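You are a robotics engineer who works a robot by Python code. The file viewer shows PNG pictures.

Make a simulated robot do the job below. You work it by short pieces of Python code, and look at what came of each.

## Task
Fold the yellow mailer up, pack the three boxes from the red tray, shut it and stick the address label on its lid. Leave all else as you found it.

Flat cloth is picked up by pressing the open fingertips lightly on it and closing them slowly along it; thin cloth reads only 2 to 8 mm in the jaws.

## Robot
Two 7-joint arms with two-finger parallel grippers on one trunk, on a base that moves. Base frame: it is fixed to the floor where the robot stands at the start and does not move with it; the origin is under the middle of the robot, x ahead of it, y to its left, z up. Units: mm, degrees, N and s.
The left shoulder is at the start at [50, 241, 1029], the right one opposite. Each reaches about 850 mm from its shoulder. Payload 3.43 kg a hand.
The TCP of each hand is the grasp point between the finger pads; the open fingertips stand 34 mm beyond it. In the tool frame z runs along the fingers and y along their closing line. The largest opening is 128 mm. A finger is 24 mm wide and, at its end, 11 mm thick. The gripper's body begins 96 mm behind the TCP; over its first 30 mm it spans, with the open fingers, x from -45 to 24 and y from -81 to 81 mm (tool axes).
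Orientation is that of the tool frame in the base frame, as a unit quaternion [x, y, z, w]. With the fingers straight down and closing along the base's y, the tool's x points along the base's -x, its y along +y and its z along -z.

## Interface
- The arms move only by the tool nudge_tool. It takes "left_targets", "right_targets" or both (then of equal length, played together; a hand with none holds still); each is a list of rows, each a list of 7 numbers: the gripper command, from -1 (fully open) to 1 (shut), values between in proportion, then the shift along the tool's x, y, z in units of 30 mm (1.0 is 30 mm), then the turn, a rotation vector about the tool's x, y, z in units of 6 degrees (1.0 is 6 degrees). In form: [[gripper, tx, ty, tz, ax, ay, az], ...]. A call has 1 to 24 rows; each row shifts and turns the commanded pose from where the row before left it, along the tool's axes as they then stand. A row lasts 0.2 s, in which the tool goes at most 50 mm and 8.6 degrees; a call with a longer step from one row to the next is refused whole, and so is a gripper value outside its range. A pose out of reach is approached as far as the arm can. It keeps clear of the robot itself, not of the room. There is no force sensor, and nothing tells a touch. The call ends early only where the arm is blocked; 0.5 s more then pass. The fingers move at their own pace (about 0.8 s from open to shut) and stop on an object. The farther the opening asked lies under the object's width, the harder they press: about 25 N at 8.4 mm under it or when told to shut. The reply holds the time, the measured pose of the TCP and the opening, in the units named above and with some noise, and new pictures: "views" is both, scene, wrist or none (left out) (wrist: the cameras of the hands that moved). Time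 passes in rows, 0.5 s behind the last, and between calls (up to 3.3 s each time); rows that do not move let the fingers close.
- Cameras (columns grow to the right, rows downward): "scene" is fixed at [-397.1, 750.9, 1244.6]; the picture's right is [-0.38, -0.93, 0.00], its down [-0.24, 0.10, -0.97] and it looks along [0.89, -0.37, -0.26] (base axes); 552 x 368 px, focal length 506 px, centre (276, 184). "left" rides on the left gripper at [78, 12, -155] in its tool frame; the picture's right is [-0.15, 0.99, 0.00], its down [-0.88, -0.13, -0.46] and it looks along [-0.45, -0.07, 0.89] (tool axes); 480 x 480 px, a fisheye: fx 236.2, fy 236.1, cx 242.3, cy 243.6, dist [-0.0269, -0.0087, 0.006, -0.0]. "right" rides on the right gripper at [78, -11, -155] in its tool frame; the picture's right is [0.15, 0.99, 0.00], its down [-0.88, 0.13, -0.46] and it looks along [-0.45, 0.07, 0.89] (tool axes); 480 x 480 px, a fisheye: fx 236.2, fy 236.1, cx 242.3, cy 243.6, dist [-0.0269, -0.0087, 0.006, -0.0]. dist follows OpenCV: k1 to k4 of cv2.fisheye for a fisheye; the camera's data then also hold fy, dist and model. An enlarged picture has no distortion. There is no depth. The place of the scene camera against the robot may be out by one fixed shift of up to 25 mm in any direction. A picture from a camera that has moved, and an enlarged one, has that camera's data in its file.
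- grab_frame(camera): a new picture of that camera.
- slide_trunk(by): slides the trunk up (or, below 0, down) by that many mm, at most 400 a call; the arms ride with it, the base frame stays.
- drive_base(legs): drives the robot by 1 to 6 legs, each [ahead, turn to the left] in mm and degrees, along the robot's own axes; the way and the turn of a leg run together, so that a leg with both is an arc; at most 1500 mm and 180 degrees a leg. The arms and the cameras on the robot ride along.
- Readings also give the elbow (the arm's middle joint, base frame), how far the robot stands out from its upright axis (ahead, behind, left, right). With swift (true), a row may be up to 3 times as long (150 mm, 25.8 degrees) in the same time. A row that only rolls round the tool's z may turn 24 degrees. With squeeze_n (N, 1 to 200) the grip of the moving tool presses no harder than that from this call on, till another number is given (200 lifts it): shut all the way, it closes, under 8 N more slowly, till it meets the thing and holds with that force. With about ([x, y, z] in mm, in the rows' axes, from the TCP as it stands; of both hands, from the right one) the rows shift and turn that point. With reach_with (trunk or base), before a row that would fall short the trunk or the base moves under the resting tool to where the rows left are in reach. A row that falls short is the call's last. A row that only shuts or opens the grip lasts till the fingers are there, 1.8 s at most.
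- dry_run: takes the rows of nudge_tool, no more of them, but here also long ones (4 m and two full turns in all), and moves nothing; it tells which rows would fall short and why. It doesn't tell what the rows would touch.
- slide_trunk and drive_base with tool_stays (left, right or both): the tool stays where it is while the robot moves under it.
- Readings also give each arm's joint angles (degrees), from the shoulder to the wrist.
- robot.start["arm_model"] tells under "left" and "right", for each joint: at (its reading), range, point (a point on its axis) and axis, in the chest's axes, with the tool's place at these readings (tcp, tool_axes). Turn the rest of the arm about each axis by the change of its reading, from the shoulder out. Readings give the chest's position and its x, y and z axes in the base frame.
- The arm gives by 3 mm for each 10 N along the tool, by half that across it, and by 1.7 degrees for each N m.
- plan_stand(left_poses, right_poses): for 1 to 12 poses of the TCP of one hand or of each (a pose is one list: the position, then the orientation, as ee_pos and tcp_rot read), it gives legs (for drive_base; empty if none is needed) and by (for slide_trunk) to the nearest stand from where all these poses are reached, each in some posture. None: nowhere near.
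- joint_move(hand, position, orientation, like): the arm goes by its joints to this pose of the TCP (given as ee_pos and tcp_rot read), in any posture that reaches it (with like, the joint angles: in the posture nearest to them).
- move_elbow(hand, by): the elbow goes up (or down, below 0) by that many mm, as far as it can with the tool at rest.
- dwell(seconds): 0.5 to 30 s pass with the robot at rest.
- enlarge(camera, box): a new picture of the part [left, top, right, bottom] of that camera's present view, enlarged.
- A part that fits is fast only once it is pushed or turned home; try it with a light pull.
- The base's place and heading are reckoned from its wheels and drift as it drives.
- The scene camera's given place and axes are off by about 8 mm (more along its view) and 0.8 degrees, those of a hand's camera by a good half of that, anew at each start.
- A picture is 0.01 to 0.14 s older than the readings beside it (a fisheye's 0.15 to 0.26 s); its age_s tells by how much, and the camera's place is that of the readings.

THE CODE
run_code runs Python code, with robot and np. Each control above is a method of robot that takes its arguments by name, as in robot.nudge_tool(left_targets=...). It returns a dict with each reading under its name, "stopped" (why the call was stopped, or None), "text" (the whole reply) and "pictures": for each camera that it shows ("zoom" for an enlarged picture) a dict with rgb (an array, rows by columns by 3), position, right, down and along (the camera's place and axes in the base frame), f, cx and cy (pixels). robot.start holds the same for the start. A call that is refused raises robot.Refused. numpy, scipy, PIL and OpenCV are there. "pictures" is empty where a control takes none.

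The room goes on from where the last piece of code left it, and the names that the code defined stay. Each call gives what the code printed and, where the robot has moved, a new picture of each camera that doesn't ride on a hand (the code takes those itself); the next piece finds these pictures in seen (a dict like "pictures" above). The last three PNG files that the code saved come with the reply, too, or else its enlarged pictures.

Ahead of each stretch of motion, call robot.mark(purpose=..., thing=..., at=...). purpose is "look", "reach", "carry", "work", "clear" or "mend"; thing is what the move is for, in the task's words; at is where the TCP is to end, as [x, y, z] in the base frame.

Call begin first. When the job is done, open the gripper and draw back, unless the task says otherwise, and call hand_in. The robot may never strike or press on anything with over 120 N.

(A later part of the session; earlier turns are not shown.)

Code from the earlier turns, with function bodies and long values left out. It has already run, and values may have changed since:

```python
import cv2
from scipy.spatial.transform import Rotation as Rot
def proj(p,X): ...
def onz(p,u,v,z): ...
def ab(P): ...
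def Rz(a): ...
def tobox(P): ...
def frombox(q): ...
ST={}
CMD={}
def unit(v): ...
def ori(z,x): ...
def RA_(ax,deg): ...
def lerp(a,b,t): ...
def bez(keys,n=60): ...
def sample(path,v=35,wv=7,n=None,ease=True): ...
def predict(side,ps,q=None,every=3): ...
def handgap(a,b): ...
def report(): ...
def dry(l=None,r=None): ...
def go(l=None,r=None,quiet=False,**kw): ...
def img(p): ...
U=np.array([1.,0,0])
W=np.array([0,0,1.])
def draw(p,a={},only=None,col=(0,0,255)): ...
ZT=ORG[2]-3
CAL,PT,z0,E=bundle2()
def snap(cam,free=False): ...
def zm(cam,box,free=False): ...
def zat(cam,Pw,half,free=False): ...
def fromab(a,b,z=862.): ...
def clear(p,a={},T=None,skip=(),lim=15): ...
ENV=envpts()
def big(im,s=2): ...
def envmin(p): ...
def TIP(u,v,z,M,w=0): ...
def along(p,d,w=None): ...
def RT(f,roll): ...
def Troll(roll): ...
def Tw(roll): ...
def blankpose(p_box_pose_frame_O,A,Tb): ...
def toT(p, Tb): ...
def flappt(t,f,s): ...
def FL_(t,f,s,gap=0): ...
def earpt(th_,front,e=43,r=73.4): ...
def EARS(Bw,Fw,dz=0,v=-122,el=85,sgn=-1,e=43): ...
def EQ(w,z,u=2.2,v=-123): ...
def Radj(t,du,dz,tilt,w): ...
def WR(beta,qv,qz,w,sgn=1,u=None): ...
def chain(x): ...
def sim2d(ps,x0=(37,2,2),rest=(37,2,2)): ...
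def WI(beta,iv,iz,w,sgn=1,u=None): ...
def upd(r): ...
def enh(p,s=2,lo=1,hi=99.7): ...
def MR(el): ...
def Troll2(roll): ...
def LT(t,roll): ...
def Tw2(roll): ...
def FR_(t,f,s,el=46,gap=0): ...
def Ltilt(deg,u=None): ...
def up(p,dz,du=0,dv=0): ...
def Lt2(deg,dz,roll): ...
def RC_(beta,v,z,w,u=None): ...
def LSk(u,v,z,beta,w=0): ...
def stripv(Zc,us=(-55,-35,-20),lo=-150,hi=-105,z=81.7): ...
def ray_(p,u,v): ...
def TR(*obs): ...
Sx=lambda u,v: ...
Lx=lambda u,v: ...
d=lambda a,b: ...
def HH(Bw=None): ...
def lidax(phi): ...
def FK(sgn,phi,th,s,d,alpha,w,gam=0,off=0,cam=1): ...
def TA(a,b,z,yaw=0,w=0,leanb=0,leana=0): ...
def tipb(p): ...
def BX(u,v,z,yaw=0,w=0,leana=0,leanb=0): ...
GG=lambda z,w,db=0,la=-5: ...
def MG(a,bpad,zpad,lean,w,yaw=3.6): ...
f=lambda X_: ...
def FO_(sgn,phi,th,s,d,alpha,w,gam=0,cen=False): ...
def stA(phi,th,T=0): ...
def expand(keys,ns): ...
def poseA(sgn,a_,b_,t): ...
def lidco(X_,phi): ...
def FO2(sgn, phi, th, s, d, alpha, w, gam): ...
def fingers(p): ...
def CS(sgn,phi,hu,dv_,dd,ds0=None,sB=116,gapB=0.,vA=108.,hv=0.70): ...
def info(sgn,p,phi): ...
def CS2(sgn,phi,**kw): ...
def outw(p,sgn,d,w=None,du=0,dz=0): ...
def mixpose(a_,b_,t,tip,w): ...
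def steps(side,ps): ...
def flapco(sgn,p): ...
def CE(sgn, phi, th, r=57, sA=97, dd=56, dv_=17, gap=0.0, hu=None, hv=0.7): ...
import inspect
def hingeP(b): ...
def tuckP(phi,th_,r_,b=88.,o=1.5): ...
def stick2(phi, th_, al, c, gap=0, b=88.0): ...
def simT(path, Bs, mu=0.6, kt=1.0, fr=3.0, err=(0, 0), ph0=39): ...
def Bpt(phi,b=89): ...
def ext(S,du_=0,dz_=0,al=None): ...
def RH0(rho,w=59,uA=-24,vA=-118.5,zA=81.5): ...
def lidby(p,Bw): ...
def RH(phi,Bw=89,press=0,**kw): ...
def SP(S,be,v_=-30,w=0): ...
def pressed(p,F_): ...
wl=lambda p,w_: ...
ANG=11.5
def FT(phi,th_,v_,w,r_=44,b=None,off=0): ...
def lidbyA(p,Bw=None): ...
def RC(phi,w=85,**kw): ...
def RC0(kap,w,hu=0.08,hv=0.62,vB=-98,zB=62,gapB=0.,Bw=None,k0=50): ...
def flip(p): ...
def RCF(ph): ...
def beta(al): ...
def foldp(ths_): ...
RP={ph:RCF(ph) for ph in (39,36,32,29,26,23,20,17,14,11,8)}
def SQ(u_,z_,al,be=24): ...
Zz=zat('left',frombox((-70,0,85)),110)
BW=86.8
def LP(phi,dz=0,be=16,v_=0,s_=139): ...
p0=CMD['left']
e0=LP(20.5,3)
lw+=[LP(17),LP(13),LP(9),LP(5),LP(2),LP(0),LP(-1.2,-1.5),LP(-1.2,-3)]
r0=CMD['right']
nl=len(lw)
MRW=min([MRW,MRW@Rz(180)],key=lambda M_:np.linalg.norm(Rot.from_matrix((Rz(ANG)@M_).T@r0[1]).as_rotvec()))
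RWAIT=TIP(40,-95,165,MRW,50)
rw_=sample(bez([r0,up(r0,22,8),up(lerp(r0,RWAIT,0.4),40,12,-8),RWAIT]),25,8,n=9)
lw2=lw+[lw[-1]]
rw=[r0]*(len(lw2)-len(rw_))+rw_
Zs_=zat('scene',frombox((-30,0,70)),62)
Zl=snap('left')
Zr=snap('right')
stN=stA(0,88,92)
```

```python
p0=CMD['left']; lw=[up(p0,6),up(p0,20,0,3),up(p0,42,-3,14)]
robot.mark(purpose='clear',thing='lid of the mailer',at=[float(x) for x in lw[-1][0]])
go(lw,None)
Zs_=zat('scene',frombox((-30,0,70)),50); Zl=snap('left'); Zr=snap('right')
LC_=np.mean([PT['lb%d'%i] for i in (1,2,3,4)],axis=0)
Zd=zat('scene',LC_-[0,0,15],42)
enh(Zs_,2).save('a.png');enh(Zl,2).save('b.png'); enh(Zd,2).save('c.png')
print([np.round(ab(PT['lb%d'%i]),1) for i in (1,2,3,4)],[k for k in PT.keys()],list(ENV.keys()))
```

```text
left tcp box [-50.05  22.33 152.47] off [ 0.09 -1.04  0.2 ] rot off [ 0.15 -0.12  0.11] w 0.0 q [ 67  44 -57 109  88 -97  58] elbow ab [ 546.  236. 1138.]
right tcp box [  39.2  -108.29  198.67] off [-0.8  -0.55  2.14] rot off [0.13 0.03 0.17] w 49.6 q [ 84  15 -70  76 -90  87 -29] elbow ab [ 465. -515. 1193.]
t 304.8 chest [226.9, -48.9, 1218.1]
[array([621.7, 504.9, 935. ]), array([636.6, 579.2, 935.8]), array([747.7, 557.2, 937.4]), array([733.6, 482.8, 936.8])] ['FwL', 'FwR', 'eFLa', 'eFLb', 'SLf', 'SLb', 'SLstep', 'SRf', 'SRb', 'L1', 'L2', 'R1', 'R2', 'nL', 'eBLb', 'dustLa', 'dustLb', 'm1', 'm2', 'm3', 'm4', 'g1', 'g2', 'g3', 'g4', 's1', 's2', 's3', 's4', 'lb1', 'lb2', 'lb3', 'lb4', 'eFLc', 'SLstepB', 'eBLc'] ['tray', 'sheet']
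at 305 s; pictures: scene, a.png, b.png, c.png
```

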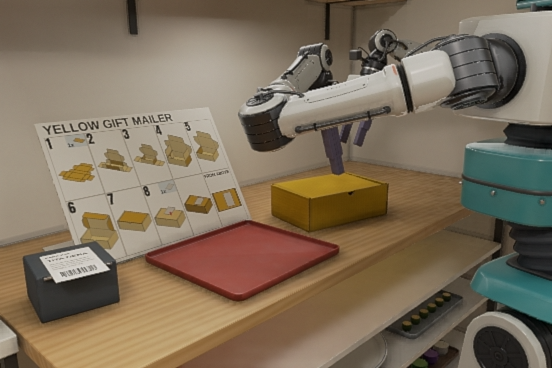

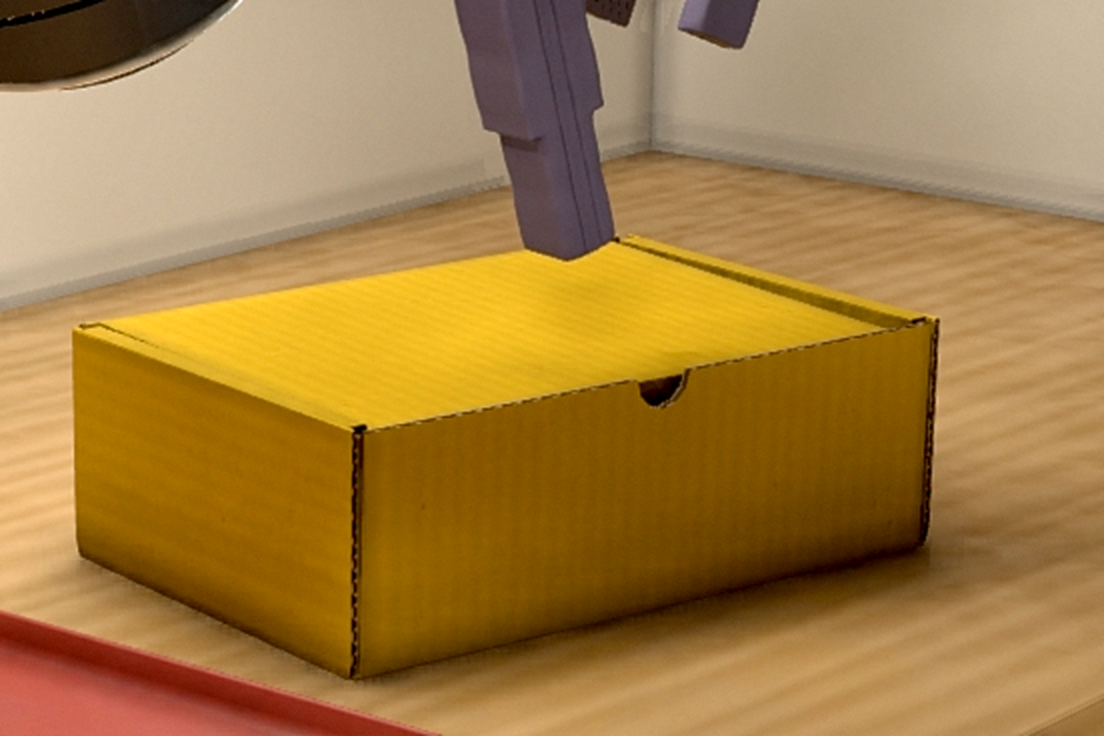

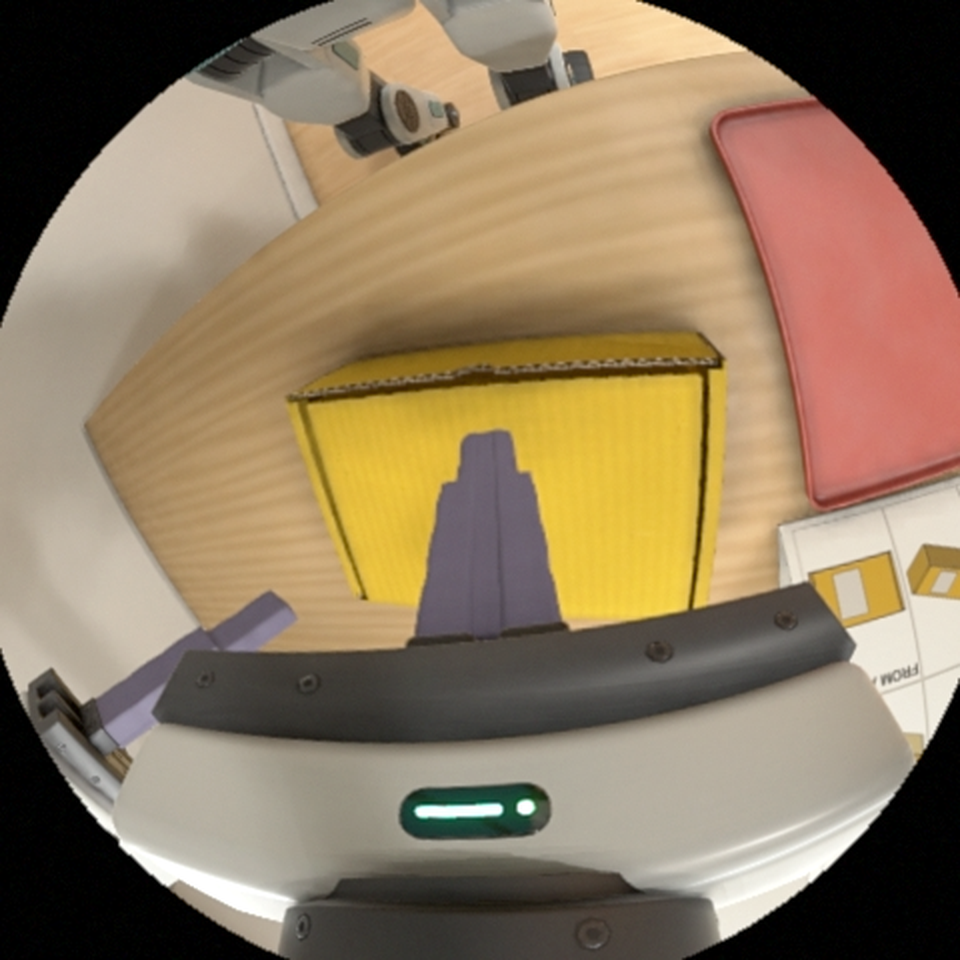

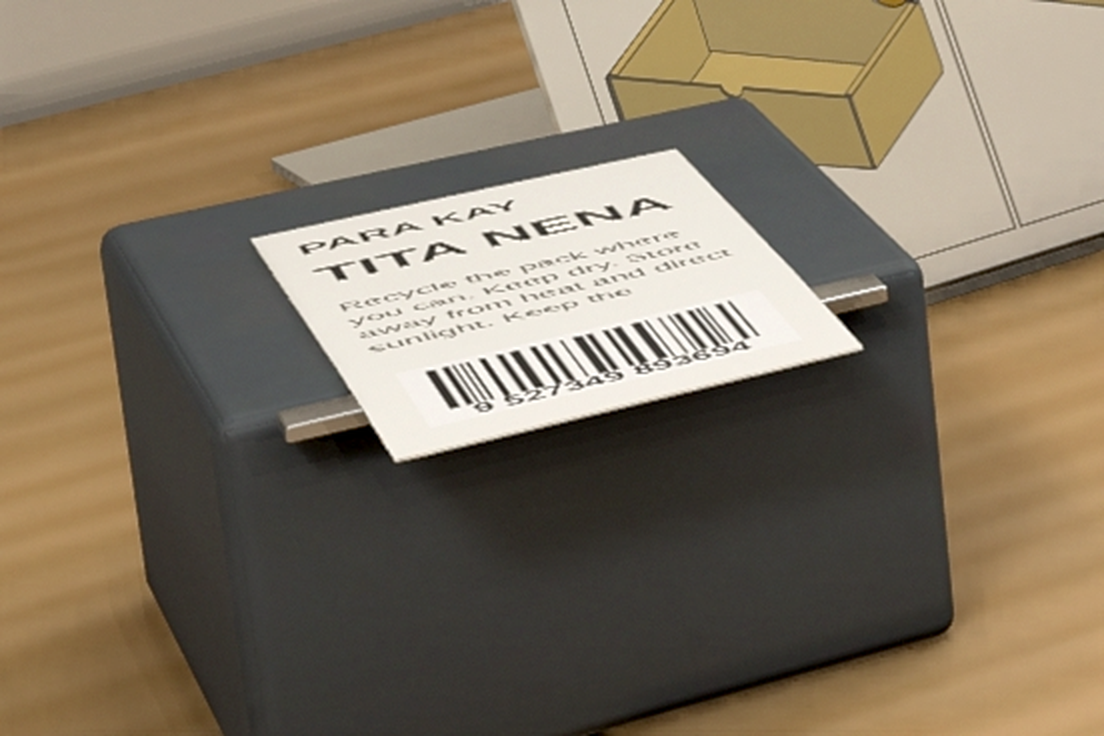

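```python
Zp=zm('scene',[150,165,255,235]); enh(Zp,2).save('a.png')
S0_=snap('scene'); big(img(S0_),2).save('b.png')
print('table left end',[np.round(ab(onz(S0_,u_,v_,ZT))) for u_,v_ in ((0,318),(50,366),(15,350))])
LB_=[fromab(a_,b_,932) for a_,b_ in ((622,507),(637,581),(748,559),(734,484))]
def labelframe(C4):
    near=(C4[0]+C4[1])/2; far=(C4[2]+C4[3])/2; d_=far-near; d_[2]=0; return near,unit(d_),np.linalg.norm(far-near)
near,ax_,ln=labelframe(LB_); print(np.round(ab(near),1),np.degrees(np.arctan2(ax_[1],ax_[0])),ln)
def GL(near,ax_,depth,tau,w,dz=0,cam=-1):
    t_=np.radians(tau); z_=ax_*np.cos(t_)-W*np.sin(t_); x_=np.cross(W,ax_)*cam; M_=np.array([x_,np.cross(z_,x_),z_]).T
    tip=near+ax_*depth+W*dz; return (tip-34*z_,M_,w)
for cam in (-1,1):
    pk=GL(near,ax_,20,8,30,cam=cam); pre=GL(near,ax_,-45,8,34,10,cam=cam); p0=CMD['left']
    mid=lerp(p0,pre,0.55); mid=(fromab(560,300,1040),mid[1],20)
    way=sample(bez([p0,up(p0,30,-10,90),mid,up(along(pre,-40),45),pre]),48,8.3)
    print('cam',cam,len(way),steps('left',way)); predict('left',way+sample([pre,pk],20,8),every=3)
    print({k:round(v_) for k,v_ in envmin(pk).items()})
    pl=GL(frombox((-55,0,98)),Rz(ANG)@U,20,10,0,cam=cam)
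    back=sample(bez([pk,up(along(pk,-40),60),up(lerp(pk,pl,.5),120,-30),up(pl,80),pl]),48,8.3)
    predict('left',way+sample([pre,pk],20,8)+back,every=4)
```

```text
table left end [array([745., 628., 859.]), array([562., 628., 859.]), array([635., 646., 859.])]
[629.5 544.  932. ] 13.891281797118236 113.74752744565494
cam -1 16 (np.float64(47.50311936935993), np.float64(8.21429017077013))
left 0 [ 66  49 -55 110  90 -96  56] err 0 elbow ab [ 530.  259. 1142.] wrist [ 658.    6. 1244.]
left 3 [ 48  93 -45 125 106 -67  43] err 0 elbow ab [ 363.  384. 1228.] wrist [ 588.  185. 1238.]
left 6 [ 61 125 -80 121 141 -43   1] err 0 elbow ab [ 210.  373. 1300.] wrist [ 491.  348. 1197.]
left 9 [  82  134 -105  102  160  -51  -20] err 0 elbow ab [ 144.  359. 1243.] wrist [ 400.  474. 1134.]
left 12 [ 106  135 -117   74  164  -63  -20] err 0 elbow ab [ 143.  351. 1151.] wrist [ 331.  565. 1056.]
left 15 [ 129  131 -127   47  164  -70  -19] err 0 elbow ab [ 202.  353. 1089.] wrist [323. 606. 980.]
left 18 [ 135  128 -132   47  163  -66  -19] err 0 elbow ab [ 225.  356. 1082.] wrist [368. 597. 973.]
left 20 [ 138  127 -135   47  163  -64  -19] err 0 elbow ab [ 237.  356. 1078.] wrist [387. 593. 970.]
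{'table': 10, 'wall': 1197, 'tray': 139, 'sheet': 166}
left 0 [ 66  49 -55 110  90 -96  56] err 0 elbow ab [ 530.  259. 1142.] wrist [ 658.    6. 1244.]
left 4 [ 47 109 -54 126 119 -52  30] err 0 elbow ab [ 299.  386. 1284.] wrist [ 557.  242. 1228.]
left 8 [ 75 132 -98 109 154 -48 -15] err 0 elbow ab [ 158.  362. 1264.] wrist [ 428.  436. 1156.]
left 12 [ 106  135 -117   74  164  -63  -20] err 0 elbow ab [ 143.  351. 1151.] wrist [ 331.  565. 1056.]
left 16 [ 130  130 -128   47  164  -69  -19] err 0 elbow ab [ 207.  354. 1087.] wrist [333. 604. 978.]
left 20 [ 138  127 -135   47  163  -64  -19] err 0 elbow ab [ 237.  356. 1078.] wrist [387. 593. 970.]
left 24 [ 113  145 -120   99  162  -37  -10] err 0 elbow ab [ 112.  319. 1115.] wrist [ 365.  463. 1041.]
left 26 [ 106  147 -122  118  164  -22  -12] err 12 elbow ab [  93.  314. 1140.] wrist [ 376.  380. 1062.]
left 27 [ 104  147 -124  127  164  -14  -13] err 16 elbow ab [  91.  314. 1146.] wrist [ 381.  336. 1070.]
left 28 [ 104  147 -128  135  164   -5  -15] err 15 elbow ab [  90.  314. 1146.] wrist [ 382.  290. 1075.]
left 30 [  89  126 -139  144  106   32   40] err 18 elbow ab [ 176.  374. 1206.] wrist [ 381.  211. 1057.]
left 31 [ 19  99 -85 144 112  68  41] err 36 elbow ab [ 346.  387. 1245.] wrist [ 391.  173. 1038.]
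left 32 [ -4  85 -58 144 118  69  26] err 45 elbow ab [ 360.  381. 1173.] wrist [ 397.  122. 1024.]
left 33 [-10  65 -46 144 123  65   5] err 41 elbow ab [ 335.  355. 1076.] wrist [ 399.   66. 1022.]
left 34 [-12  47 -42 144 128  63 -16] err 24 elbow ab [304. 301. 997.] wrist [ 396.   17. 1031.]
left 36 [ -5  32 -50 137 127  65 -24] err 0 elbow ab [308. 235. 948.] wrist [ 395.  -43. 1019.]
left 37 [ -6  32 -51 134 124  64 -22] err 0 elbow ab [305. 233. 947.] wrist [ 396.  -48. 1004.]
cam 1 18 (np.float64(45.60758993097963), np.float64(7.887593447736206))
left 0 [ 67  48 -56 110  89 -98  55] err 0 elbow ab [ 534.  254. 1143.] wrist [ 658.   -0. 1245.]
left 3 [ 63  75 -51 128  87 -95  36] err 0 elbow ab [ 440.  351. 1185.] wrist [ 585.   98. 1261.]
left 6 [ 58 113 -59 142  78 -64  10] err 0 elbow ab [ 268.  386. 1284.] wrist [ 494.  193. 1240.]
left 9 [ 61 139 -87 139  63 -23 -20] err 0 elbow ab [ 144.  337. 1327.] wrist [ 409.  299. 1190.]
left 12 [  56  138 -108  116   53   23  -38] err 0 elbow ab [ 152.  339. 1334.] wrist [ 344.  423. 1119.]
left 15 [  76  121 -133   72   44   62  -43] err 0 elbow ab [ 201.  381. 1240.] wrist [ 312.  563. 1027.]
left 18 [ 115  120 -147   47   20   70  -33] err 0 elbow ab [ 221.  377. 1141.] wrist [333. 604. 978.]
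left 21 [ 126  120 -147   47   10   64  -29] err 0 elbow ab [ 239.  374. 1118.] wrist [381. 594. 971.]
left 22 [ 128  120 -147   47    8   63  -28] err 0 elbow ab [ 242.  373. 1114.] wrist [387. 593. 970.]
{'table': 10, 'wall': 1236, 'tray': 169, 'sheet': 166}
left 0 [ 67  48 -56 110  89 -98  55] err 0 elbow ab [ 534.  254. 1143.] wrist [ 658.   -0. 1245.]
left 4 [ 60  86 -50 134  84 -88  28] err 0 elbow ab [ 389.  376. 1212.] wrist [ 555.  129. 1257.]
left 8 [ 60 133 -78 143  67 -37 -10] err 0 elbow ab [ 172.  354. 1320.] wrist [ 436.  262. 1209.]
left 12 [  56  138 -108  116   53   23  -38] err 0 elbow ab [ 152.  339. 1334.] wrist [ 344.  423. 1119.]
left 16 [  98  118 -146   54   36   71  -39] err 0 elbow ab [ 218.  384. 1182.] wrist [316. 599. 996.]
left 20 [ 122  120 -147   47   13   65  -31] err 0 elbow ab [ 234.  375. 1125.] wrist [368. 597. 973.]
left 24 [ 107  129 -129   73    9   51  -29] err 0 elbow ab [ 174.  366. 1152.] wrist [ 369.  548. 1013.]
left 28 [  99  145 -123  119    8   22  -34] err 0 elbow ab [  93.  321. 1169.] wrist [ 367.  376. 1058.]
left 32 [  86  124 -137  144  105   35 -139] err 18 elbow ab [ 186.  377. 1214.] wrist [ 381.  211. 1057.]
left 33 [  21   99  -86  144  112   67 -139] err 36 elbow ab [ 345.  387. 1245.] wrist [ 391.  173. 1038.]
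left 34 [  -4   85  -58  144  118   69 -154] err 45 elbow ab [ 360.  381. 1173.] wrist [ 397.  123. 1024.]
left 35 [   0   69  -58  144  123   70 -172] err 41 elbow ab [ 358.  356. 1089.] wrist [ 399.   66. 1022.]
left 36 [  45   59 -102  144  133   91 -172] err 24 elbow ab [ 461.  305. 1089.] wrist [ 396.   17. 1031.]
left 39 [  51   41 -109  134  139  100 -171] err 0 elbow ab [ 510.  225. 1057.] wrist [ 396.  -48. 1004.]
at 305 s; pictures: a.png, b.png
```

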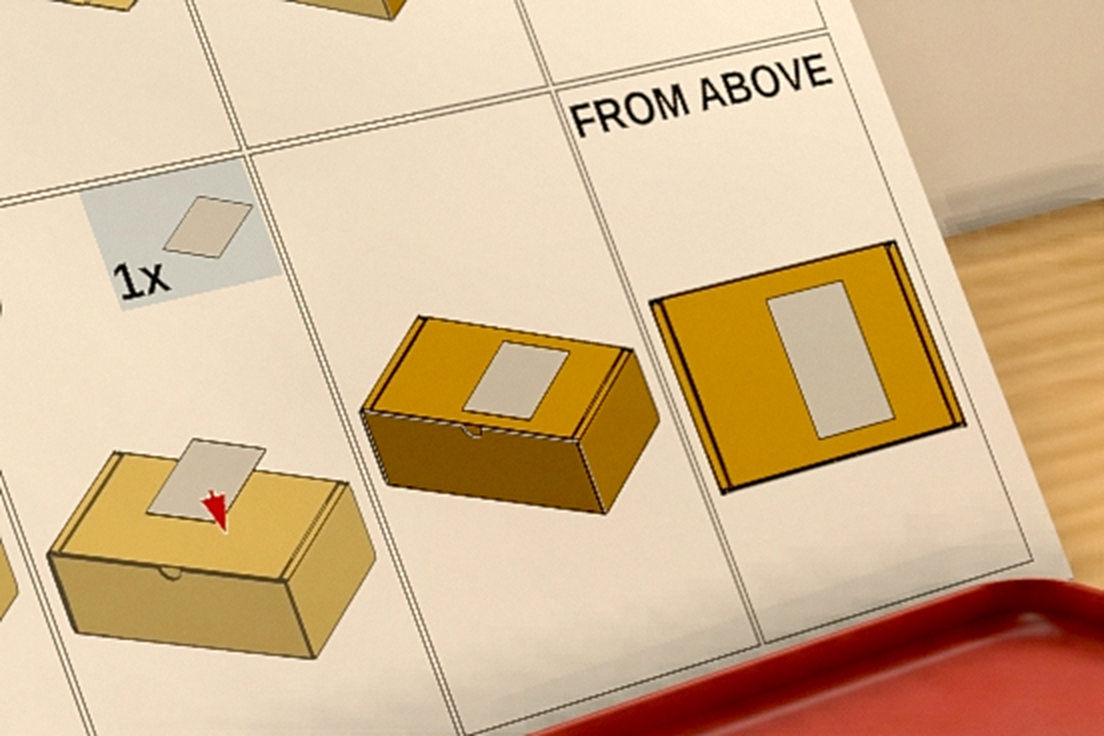

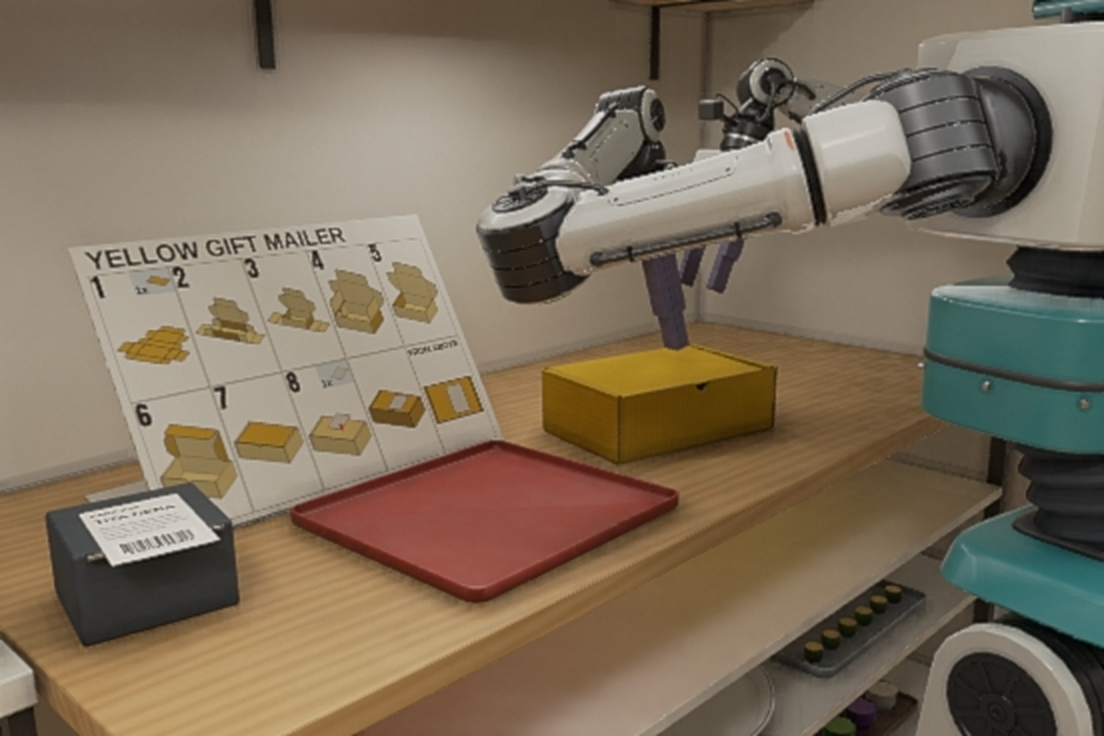

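```python
Zp=zm('scene',[180,178,246,222]); enh(Zp,2).save('a.png')
g=Zp['rgb'].astype(float); print(g.shape)
```

```text
(368, 552, 3)
at 305 s; pictures: a.png
```

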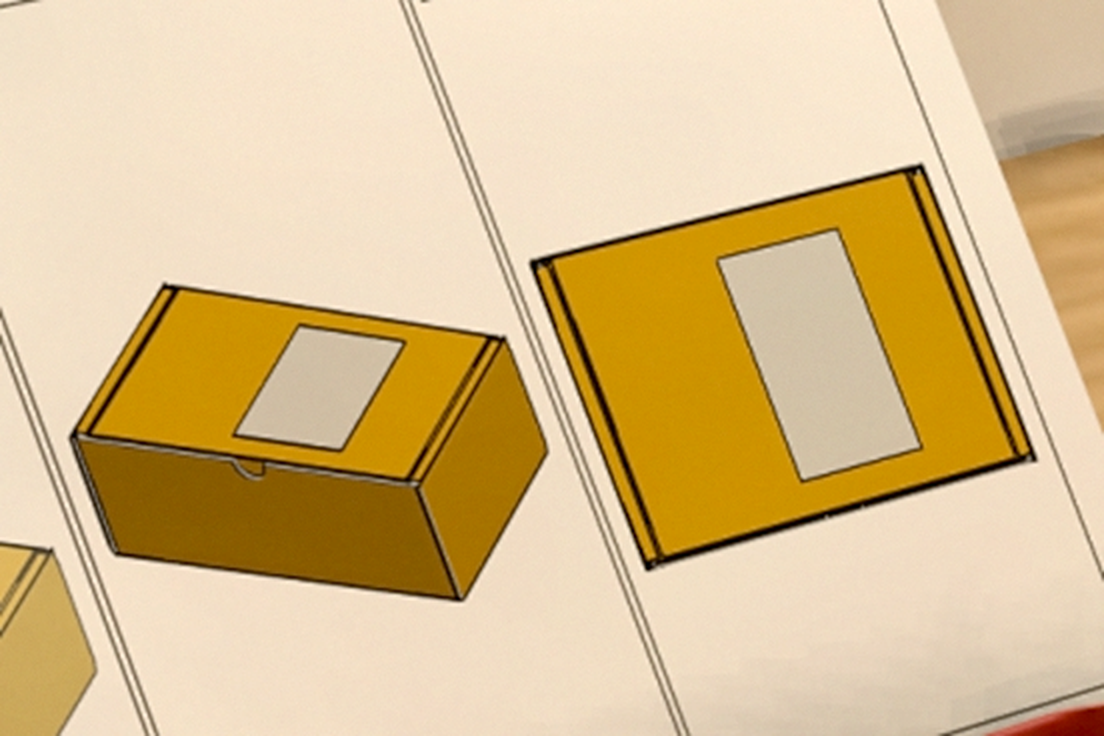

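```python
src=np.float32([(531,262),(922,164),(1035,460),(648,570)]); dst=np.float32([(78,123),(78,-123),(-78,-123),(-78,123)])
Hm=cv2.getPerspectiveTransform(src,dst); Lq_=cv2.perspectiveTransform(np.float32([[(717,260),(837,228),(922,448),(802,482)]]),Hm)[0]
print(np.round(Lq_,1),Lq_.mean(0))
print(np.round(cv2.perspectiveTransform(np.float32([[(830,516),(862,507)]]),Hm)[0],1))
src=np.float32([(164,285),(504,337),(418,486),(72,436)]); Hm=cv2.getPerspectiveTransform(src,dst); Lq2=cv2.perspectiveTransform(np.float32([[(299,324),(405,341),(341,451),(233,435)]]),Hm)[0]
print(np.round(Lq2,1),Lq2.mean(0))
def qt(p): return [float(x) for x in p[0]]+[float(x) for x in Rot.from_matrix(p[1]).as_quat()]
pk=GL(near,ax_,20,8,30); pl=GL(frombox((-55,-22,98)),Rz(ANG)@U,20,10,0)
r=robot.plan_stand(left_poses=[qt(pk),qt(pl)]); print(r['text'])
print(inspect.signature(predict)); print(ST.keys() if hasattr(ST,'keys') else ST)
print(r.keys())
```

```text
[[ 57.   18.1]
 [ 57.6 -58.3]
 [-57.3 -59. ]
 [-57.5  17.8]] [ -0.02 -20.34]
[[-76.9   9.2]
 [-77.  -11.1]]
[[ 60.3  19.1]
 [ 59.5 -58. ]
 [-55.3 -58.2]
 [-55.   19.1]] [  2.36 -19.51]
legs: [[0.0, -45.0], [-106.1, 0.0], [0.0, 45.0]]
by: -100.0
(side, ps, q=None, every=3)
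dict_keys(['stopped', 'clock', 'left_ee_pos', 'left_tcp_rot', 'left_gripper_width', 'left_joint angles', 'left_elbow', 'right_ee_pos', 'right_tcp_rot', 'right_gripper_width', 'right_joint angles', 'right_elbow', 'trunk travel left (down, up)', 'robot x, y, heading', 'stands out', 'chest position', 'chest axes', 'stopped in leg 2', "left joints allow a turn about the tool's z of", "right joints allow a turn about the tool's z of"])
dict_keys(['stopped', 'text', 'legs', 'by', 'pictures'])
at 305 s; pictures: scene
```

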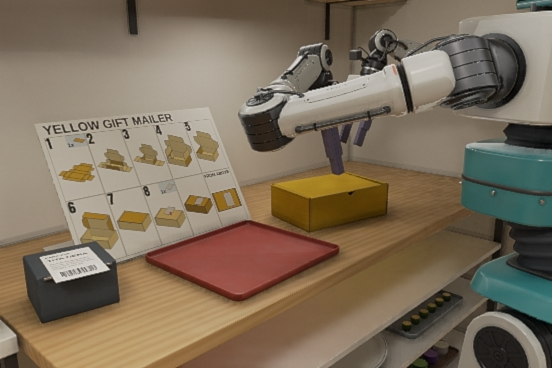

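```python
print(ST['robot x, y, heading'],ST['trunk travel left (down, up)'],ST['stands out'])
hd=np.radians(ST['robot x, y, heading'][2]); FWD=np.array([np.cos(hd),np.sin(hd),0])
def sh(p,d_,dz): return (p[0]+FWD*d_+W*dz,p[1],p[2])
for d_,dz in ((110,0),(110,90)):
  for cam in (-1,):
    pk=sh(GL(near,ax_,20,8,30,cam=cam),d_,dz); pre=sh(GL(near,ax_,-45,8,34,10,cam=cam),d_,dz); p0=CMD['left']
    pl=sh(GL(frombox((-55,-20,98)),Rz(ANG)@U,20,10,0,cam=cam),d_,dz)
    mid=lerp(p0,pre,0.55); mid=(fromab(640,250,1040+dz),mid[1],20)
    way=sample(bez([p0,up(p0,20+dz/2,20,90),mid,up(along(pre,-20),45),pre]),48,8.3)
    back=sample(bez([pk,up(along(pk,-30),60),up(lerp(pk,pl,.5),70,30),up(pl,80),pl]),48,8.3)
    print('d',d_,'dz',dz,'cam',cam,len(way),len(back))
    predict('left',way+sample([pre,pk],20,8)+back,every=3)
```

```text
[226.0, -48.0, 12.6] [-390.0, 11.0] [588.0, 280.0, 518.0, 372.0]
d 110 dz 0 cam -1 16 17
left 0 [ 66  49 -55 109  89 -96  55] err 0 elbow ab [ 533.  255. 1142.] wrist [ 666.    5. 1242.]
left 3 [ 49  85 -44 118 102 -69  44] err 0 elbow ab [ 391.  375. 1203.] wrist [ 621.  183. 1231.]
left 6 [ 51 114 -70 114 139 -38   8] err 0 elbow ab [ 272.  385. 1291.] wrist [ 550.  332. 1189.]
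left 9 [  77  120 -101  100  164  -41  -17] err 0 elbow ab [ 214.  384. 1244.] wrist [ 483.  448. 1128.]
left 12 [ 114  125 -124   76  164  -50  -16] err 0 elbow ab [ 201.  372. 1142.] wrist [ 436.  537. 1052.]
left 15 [ 141  124 -139   49  164  -58  -17] err 0 elbow ab [ 254.  361. 1082.] wrist [431. 582. 980.]
left 18 [ 153  122 -147   45  161  -56  -17] err 0 elbow ab [ 290.  358. 1074.] wrist [475. 573. 973.]
left 21 [ 151  124 -141   53  153  -51  -10] err 0 elbow ab [ 280.  354. 1067.] wrist [488. 557. 989.]
left 24 [ 132  132 -135   94  149  -24    0] err 0 elbow ab [ 205.  348. 1077.] wrist [ 491.  429. 1028.]
left 27 [ 126  127 -143  118  147    4    4] err 0 elbow ab [ 210.  361. 1101.] wrist [ 498.  296. 1044.]
left 30 [ 107   91 -147  132  138   50   29] err 0 elbow ab [ 365.  383. 1204.] wrist [ 502.  162. 1053.]
left 33 [  96   53 -138  133  156   82   32] err 0 elbow ab [ 531.  274. 1223.] wrist [ 503.   29. 1052.]
left 36 [  81   31 -123  120  164   93   28] err 0 elbow ab [ 580.  165. 1162.] wrist [ 499.  -87. 1019.]
left 37 [  79   29 -123  118  163   93   29] err 0 elbow ab [ 580.  157. 1152.] wrist [ 498.  -92. 1004.]
d 110 dz 90 cam -1 16 17
left 0 [ 68  48 -55 108  90 -98  56] err 0 elbow ab [ 537.  251. 1145.] wrist [ 666.    1. 1251.]
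left 3 [ 56  81 -41 116 104 -80  47] err 0 elbow ab [ 410.  367. 1196.] wrist [ 624.  173. 1279.]
left 6 [ 56 115 -60 115 135 -49  19] err 0 elbow ab [ 260.  384. 1292.] wrist [ 553.  326. 1258.]
left 9 [ 73 124 -85 103 156 -46  -2] err 0 elbow ab [ 198.  377. 1265.] wrist [ 485.  445. 1209.]
left 12 [  98  125 -105   83  164  -49   -6] err 0 elbow ab [ 187.  376. 1191.] wrist [ 437.  536. 1141.]
left 15 [ 122  123 -121   64  164  -52   -7] err 0 elbow ab [ 222.  373. 1127.] wrist [ 431.  582. 1070.]
left 18 [ 130  118 -129   60  164  -49   -7] err 0 elbow ab [ 255.  377. 1122.] wrist [ 475.  573. 1063.]
left 21 [ 127  118 -126   66  162  -44   -4] err 0 elbow ab [ 251.  378. 1128.] wrist [ 488.  557. 1079.]
left 24 [ 111  125 -116  102  157  -19    7] err 0 elbow ab [ 197.  373. 1152.] wrist [ 491.  429. 1118.]
left 27 [  97  119 -112  126  157    9   12] err 0 elbow ab [ 217.  385. 1194.] wrist [ 498.  296. 1134.]
left 30 [  83   99 -103  141  164   42   10] err 0 elbow ab [ 322.  392. 1217.] wrist [ 502.  162. 1143.]
left 32 [-41 123  12 143 164  71  38] err 10 elbow ab [ 466.  307. 1336.] wrist [ 504.   79. 1143.]
left 33 [-66 121  38 142 164  77  28] err 17 elbow ab [ 499.  302. 1272.] wrist [ 501.   40. 1125.]
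left 34 [-66 133  35 139 164  83  36] err 33 elbow ab [ 535.  253. 1292.] wrist [ 502.   14. 1112.]
left 35 [-66 137  37 137 164  80  37] err 54 elbow ab [ 545.  233. 1299.] wrist [ 509.   -1. 1113.]
left 36 [-66 147  31 134 164  84  47] err 67 elbow ab [ 564.  185. 1310.] wrist [ 512.  -14. 1091.]
left 37 [-66 147  31 133 164  82  48] err 72 elbow ab [ 564.  185. 1310.] wrist [ 515.  -12. 1089.]
at 305 s; pictures: none, as the robot has not moved
```

```python
b0=np.array(ST['robot x, y, heading'],float); c0_=np.array(ST['chest position'],float)
robot.mark(purpose='reach',thing='address label',at=[float(x) for x in CMD['left'][0]-FWD*110])
r=robot.drive_base(legs=[[-110,0]]); upd(r); print(r['stopped'],r['robot x, y, heading'],r['chest position'],c0_)
b1=np.array(ST['robot x, y, heading'],float); Rb_=Rz(b1[2]-b0[2])
for s in ('left','right'):
    P_,M_,w_=CMD[s]; CMD[s]=(Rb_@(P_-[b0[0],b0[1],0])+[b1[0],b1[1],0],Rb_@M_,w_)
report()
Zs_=zat('scene',frombox((-30,0,70)),62); Zl=snap('left'); Zr=snap('right'); stN=stA(-1.2,88,92)
big(draw(Zl,stN,only=['Lid','F','OL','OR']),2).save('b.png'); big(draw(Zr,stN,only=['Lid','F','OL','OR']),2).save('c.png')
```

```text
None [117.3, -68.4, 12.6] [118.6, -73.7, 1218.3] [ 226.9  -48.9 1218.1]
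left tcp box [-161.5    18.77  152.97] off [-0.77 -6.28  0.7 ] rot off [ 0.15 -0.12  0.11] w 0.0 q [ 67  44 -57 108  88 -97  58] elbow ab [ 436.  257. 1137.]
right tcp box [ -72.52 -109.64  198.07] off [-1.93 -3.59  1.54] rot off [ 0.04 -0.04  0.15] w 49.6 q [ 84  15 -70  76 -90  87 -29] elbow ab [ 353. -488. 1194.]
t 306.3 chest [118.6, -73.7, 1218.3]
at 306 s; pictures: scene, b.png, c.png
```

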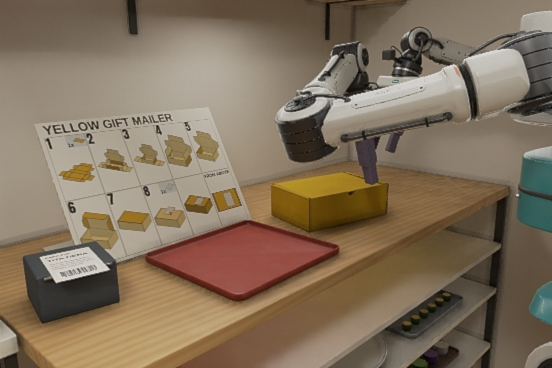

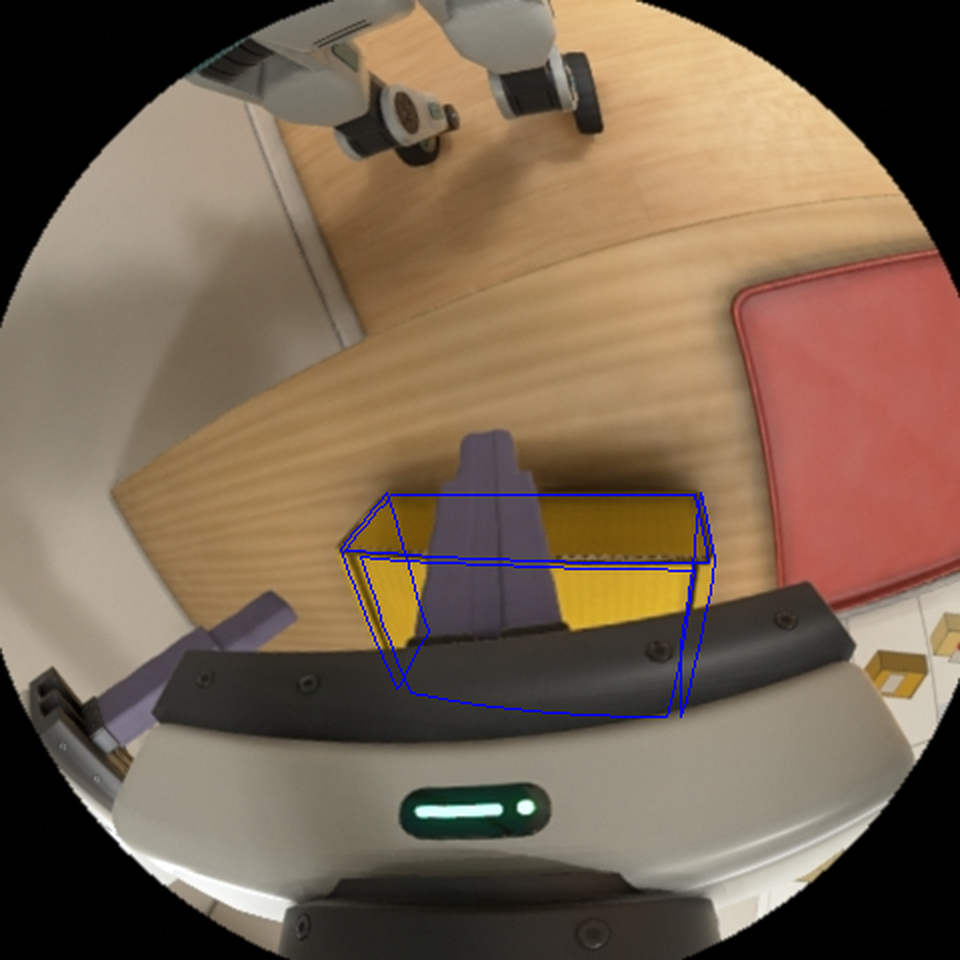

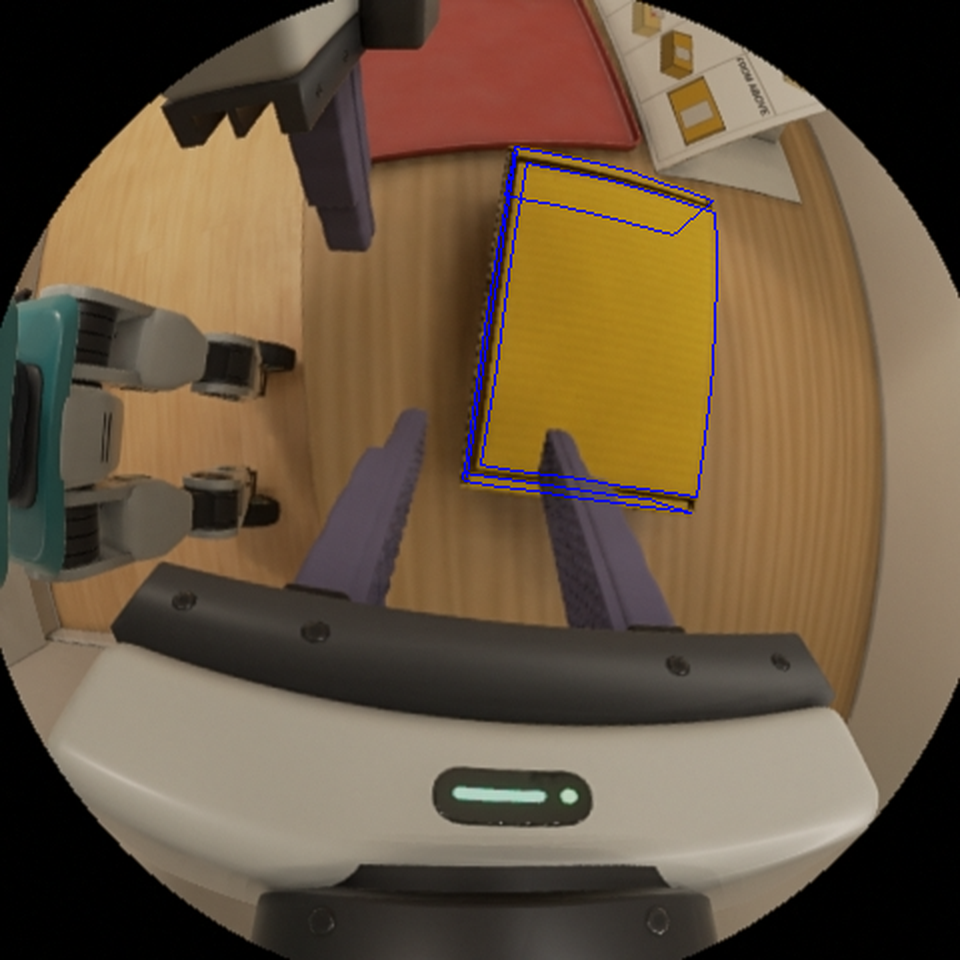

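```python
for s in ('left','right'):
    P_,M_,w_=CMD[s]; CMD[s]=(P_+np.array([0.2,-4.3,0]),M_,w_)
report()
pk=GL(near,ax_,20,8,30); pre=GL(near,ax_,-30,8,34,6); p0=CMD['left']
mid=lerp(p0,pre,0.55); mid=(fromab(540,275,1040),mid[1],20)
way=sample(bez([p0,up(p0,20,20,90),mid,up(along(pre,-20),45),pre]),48,8.3)
print(len(way),steps('left',way),[round(min(envmin(p).values())) for p in way])
pl=GL(frombox((-55,-20,98)),Rz(ANG)@U,20,10,0)
back=sample(bez([pk,up(along(pk,-30),60),up(lerp(pk,pl,.5),70,30),up(pl,80),pl]),48,8.3)
predict('left',way+sample([pre,pk],20,8)+back,every=4)
dry(way+sample([pre,pk],20,8),None)
dry(way[1::2]+[pk]+back[1::2]+[pl],None)
```

```text
left tcp box [-161.5    18.77  152.97] off [-0.11 -2.02  0.7 ] rot off [ 0.15 -0.12  0.11] w 0.0 q [ 67  44 -57 108  88 -97  58] elbow ab [ 436.  257. 1137.]
right tcp box [ -72.52 -109.64  198.07] off [-1.27  0.67  1.54] rot off [ 0.04 -0.04  0.15] w 49.6 q [ 84  15 -70  76 -90  87 -29] elbow ab [ 353. -488. 1194.]
t 306.3 chest [118.6, -73.7, 1218.3]
16 (np.float64(46.202178391058204), np.float64(7.990991885089656)) [121, 125, 111, 108, 107, 105, 103, 101, 97, 93, 89, 97, 77, 53, 30, 16]
left 0 [ 66  49 -55 109  89 -96  55] err 0 elbow ab [ 424.  279. 1142.] wrist [ 557.   29. 1242.]
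left 4 [ 44  98 -48 117 113 -55  34] err 0 elbow ab [ 235.  411. 1249.] wrist [ 493.  260. 1219.]
left 8 [ 66 117 -90 104 160 -38 -13] err 0 elbow ab [ 130.  410. 1269.] wrist [ 405.  436. 1148.]
left 12 [ 116  123 -126   75  164  -49  -16] err 0 elbow ab [ 104.  398. 1140.] wrist [ 342.  559. 1049.]
left 16 [ 147  122 -144   47  164  -57  -18] err 0 elbow ab [ 165.  384. 1079.] wrist [345. 601. 975.]
left 20 [ 162  123 -147   41  151  -57  -14] err 0 elbow ab [ 203.  374. 1061.] wrist [387. 593. 970.]
left 24 [ 132  132 -135   94  149  -24    0] err 0 elbow ab [  98.  371. 1076.] wrist [ 383.  453. 1028.]
left 28 [ 120  118 -147  124  133   18   22] err 0 elbow ab [ 134.  403. 1136.] wrist [ 392.  276. 1048.]
left 32 [ 100   64 -143  134  150   74   32] err 0 elbow ab [ 380.  342. 1227.] wrist [ 396.   97. 1054.]
left 36 [  81   31 -123  120  164   92   28] err 0 elbow ab [ 472.  189. 1163.] wrist [ 392.  -62. 1019.]
left 37 [  79   29 -123  118  163   92   29] err 0 elbow ab [ 472.  181. 1153.] wrist [ 391.  -67. 1004.]
dry: 21 rows; every row is in reach | hand gap 95
dry: 18 rows; every row is in reach | hand gap 63
at 306 s; pictures: scene
```

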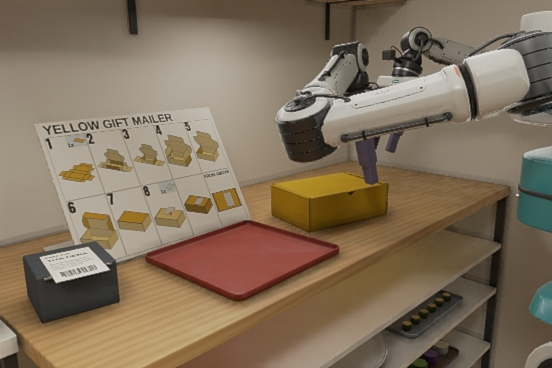

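```python
T_=[np.round(ab(p[0]+34*p[1][:,2])) for p in way]; print(T_[8:])
assert max(t[0] for t in T_ if t[1]>420)<612
robot.mark(purpose='reach',thing='address label',at=[float(x) for x in pk[0]])
go(way,None)
Zd=zat('scene',near-[0,0,5],52); Zl=snap('left'); Zz=zat('left',near+ax_*30,70)
enh(Zd,2).save('a.png');enh(Zl,2).save('b.png'); enh(Zz,2).save('c.png')
print([np.round(proj(Zz,q_)[0]*2) for q_ in LB_],[np.round(proj(Zd,q_)[0]*2) for q_ in LB_])
```

```text
[array([574., 291., 995.]), array([576., 333., 993.]), array([578., 376., 990.]), array([581., 420., 985.]), array([584., 465., 977.]), array([589., 511., 966.]), array([595., 543., 951.]), array([600., 550., 938.])]
left tcp box [-280.58  627.23   84.57] off [-1.69 -0.63  0.87] rot off [-0.03 -0.31 -0.02] w 34.0 q [ 154  129 -131   48  141  -61   -9] elbow ab [ 163.  368. 1051.]
right tcp box [ -72.71 -109.6   197.77] off [-1.47  0.71  1.24] rot off [ 0.04 -0.04  0.15] w 49.6 q [ 84  15 -70  76 -90  87 -29] elbow ab [ 357. -489. 1194.]
t 309.8 chest [118.5, -73.7, 1218.5]
[array([474., 339.]), array([538., 776.]), array([458., 569.]), array([405., 244.])] [array([736., 307.]), array([361., 398.]), array([248., 221.]), array([591., 146.])]
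at 310 s; pictures: scene, a.png, b.png, c.png
```

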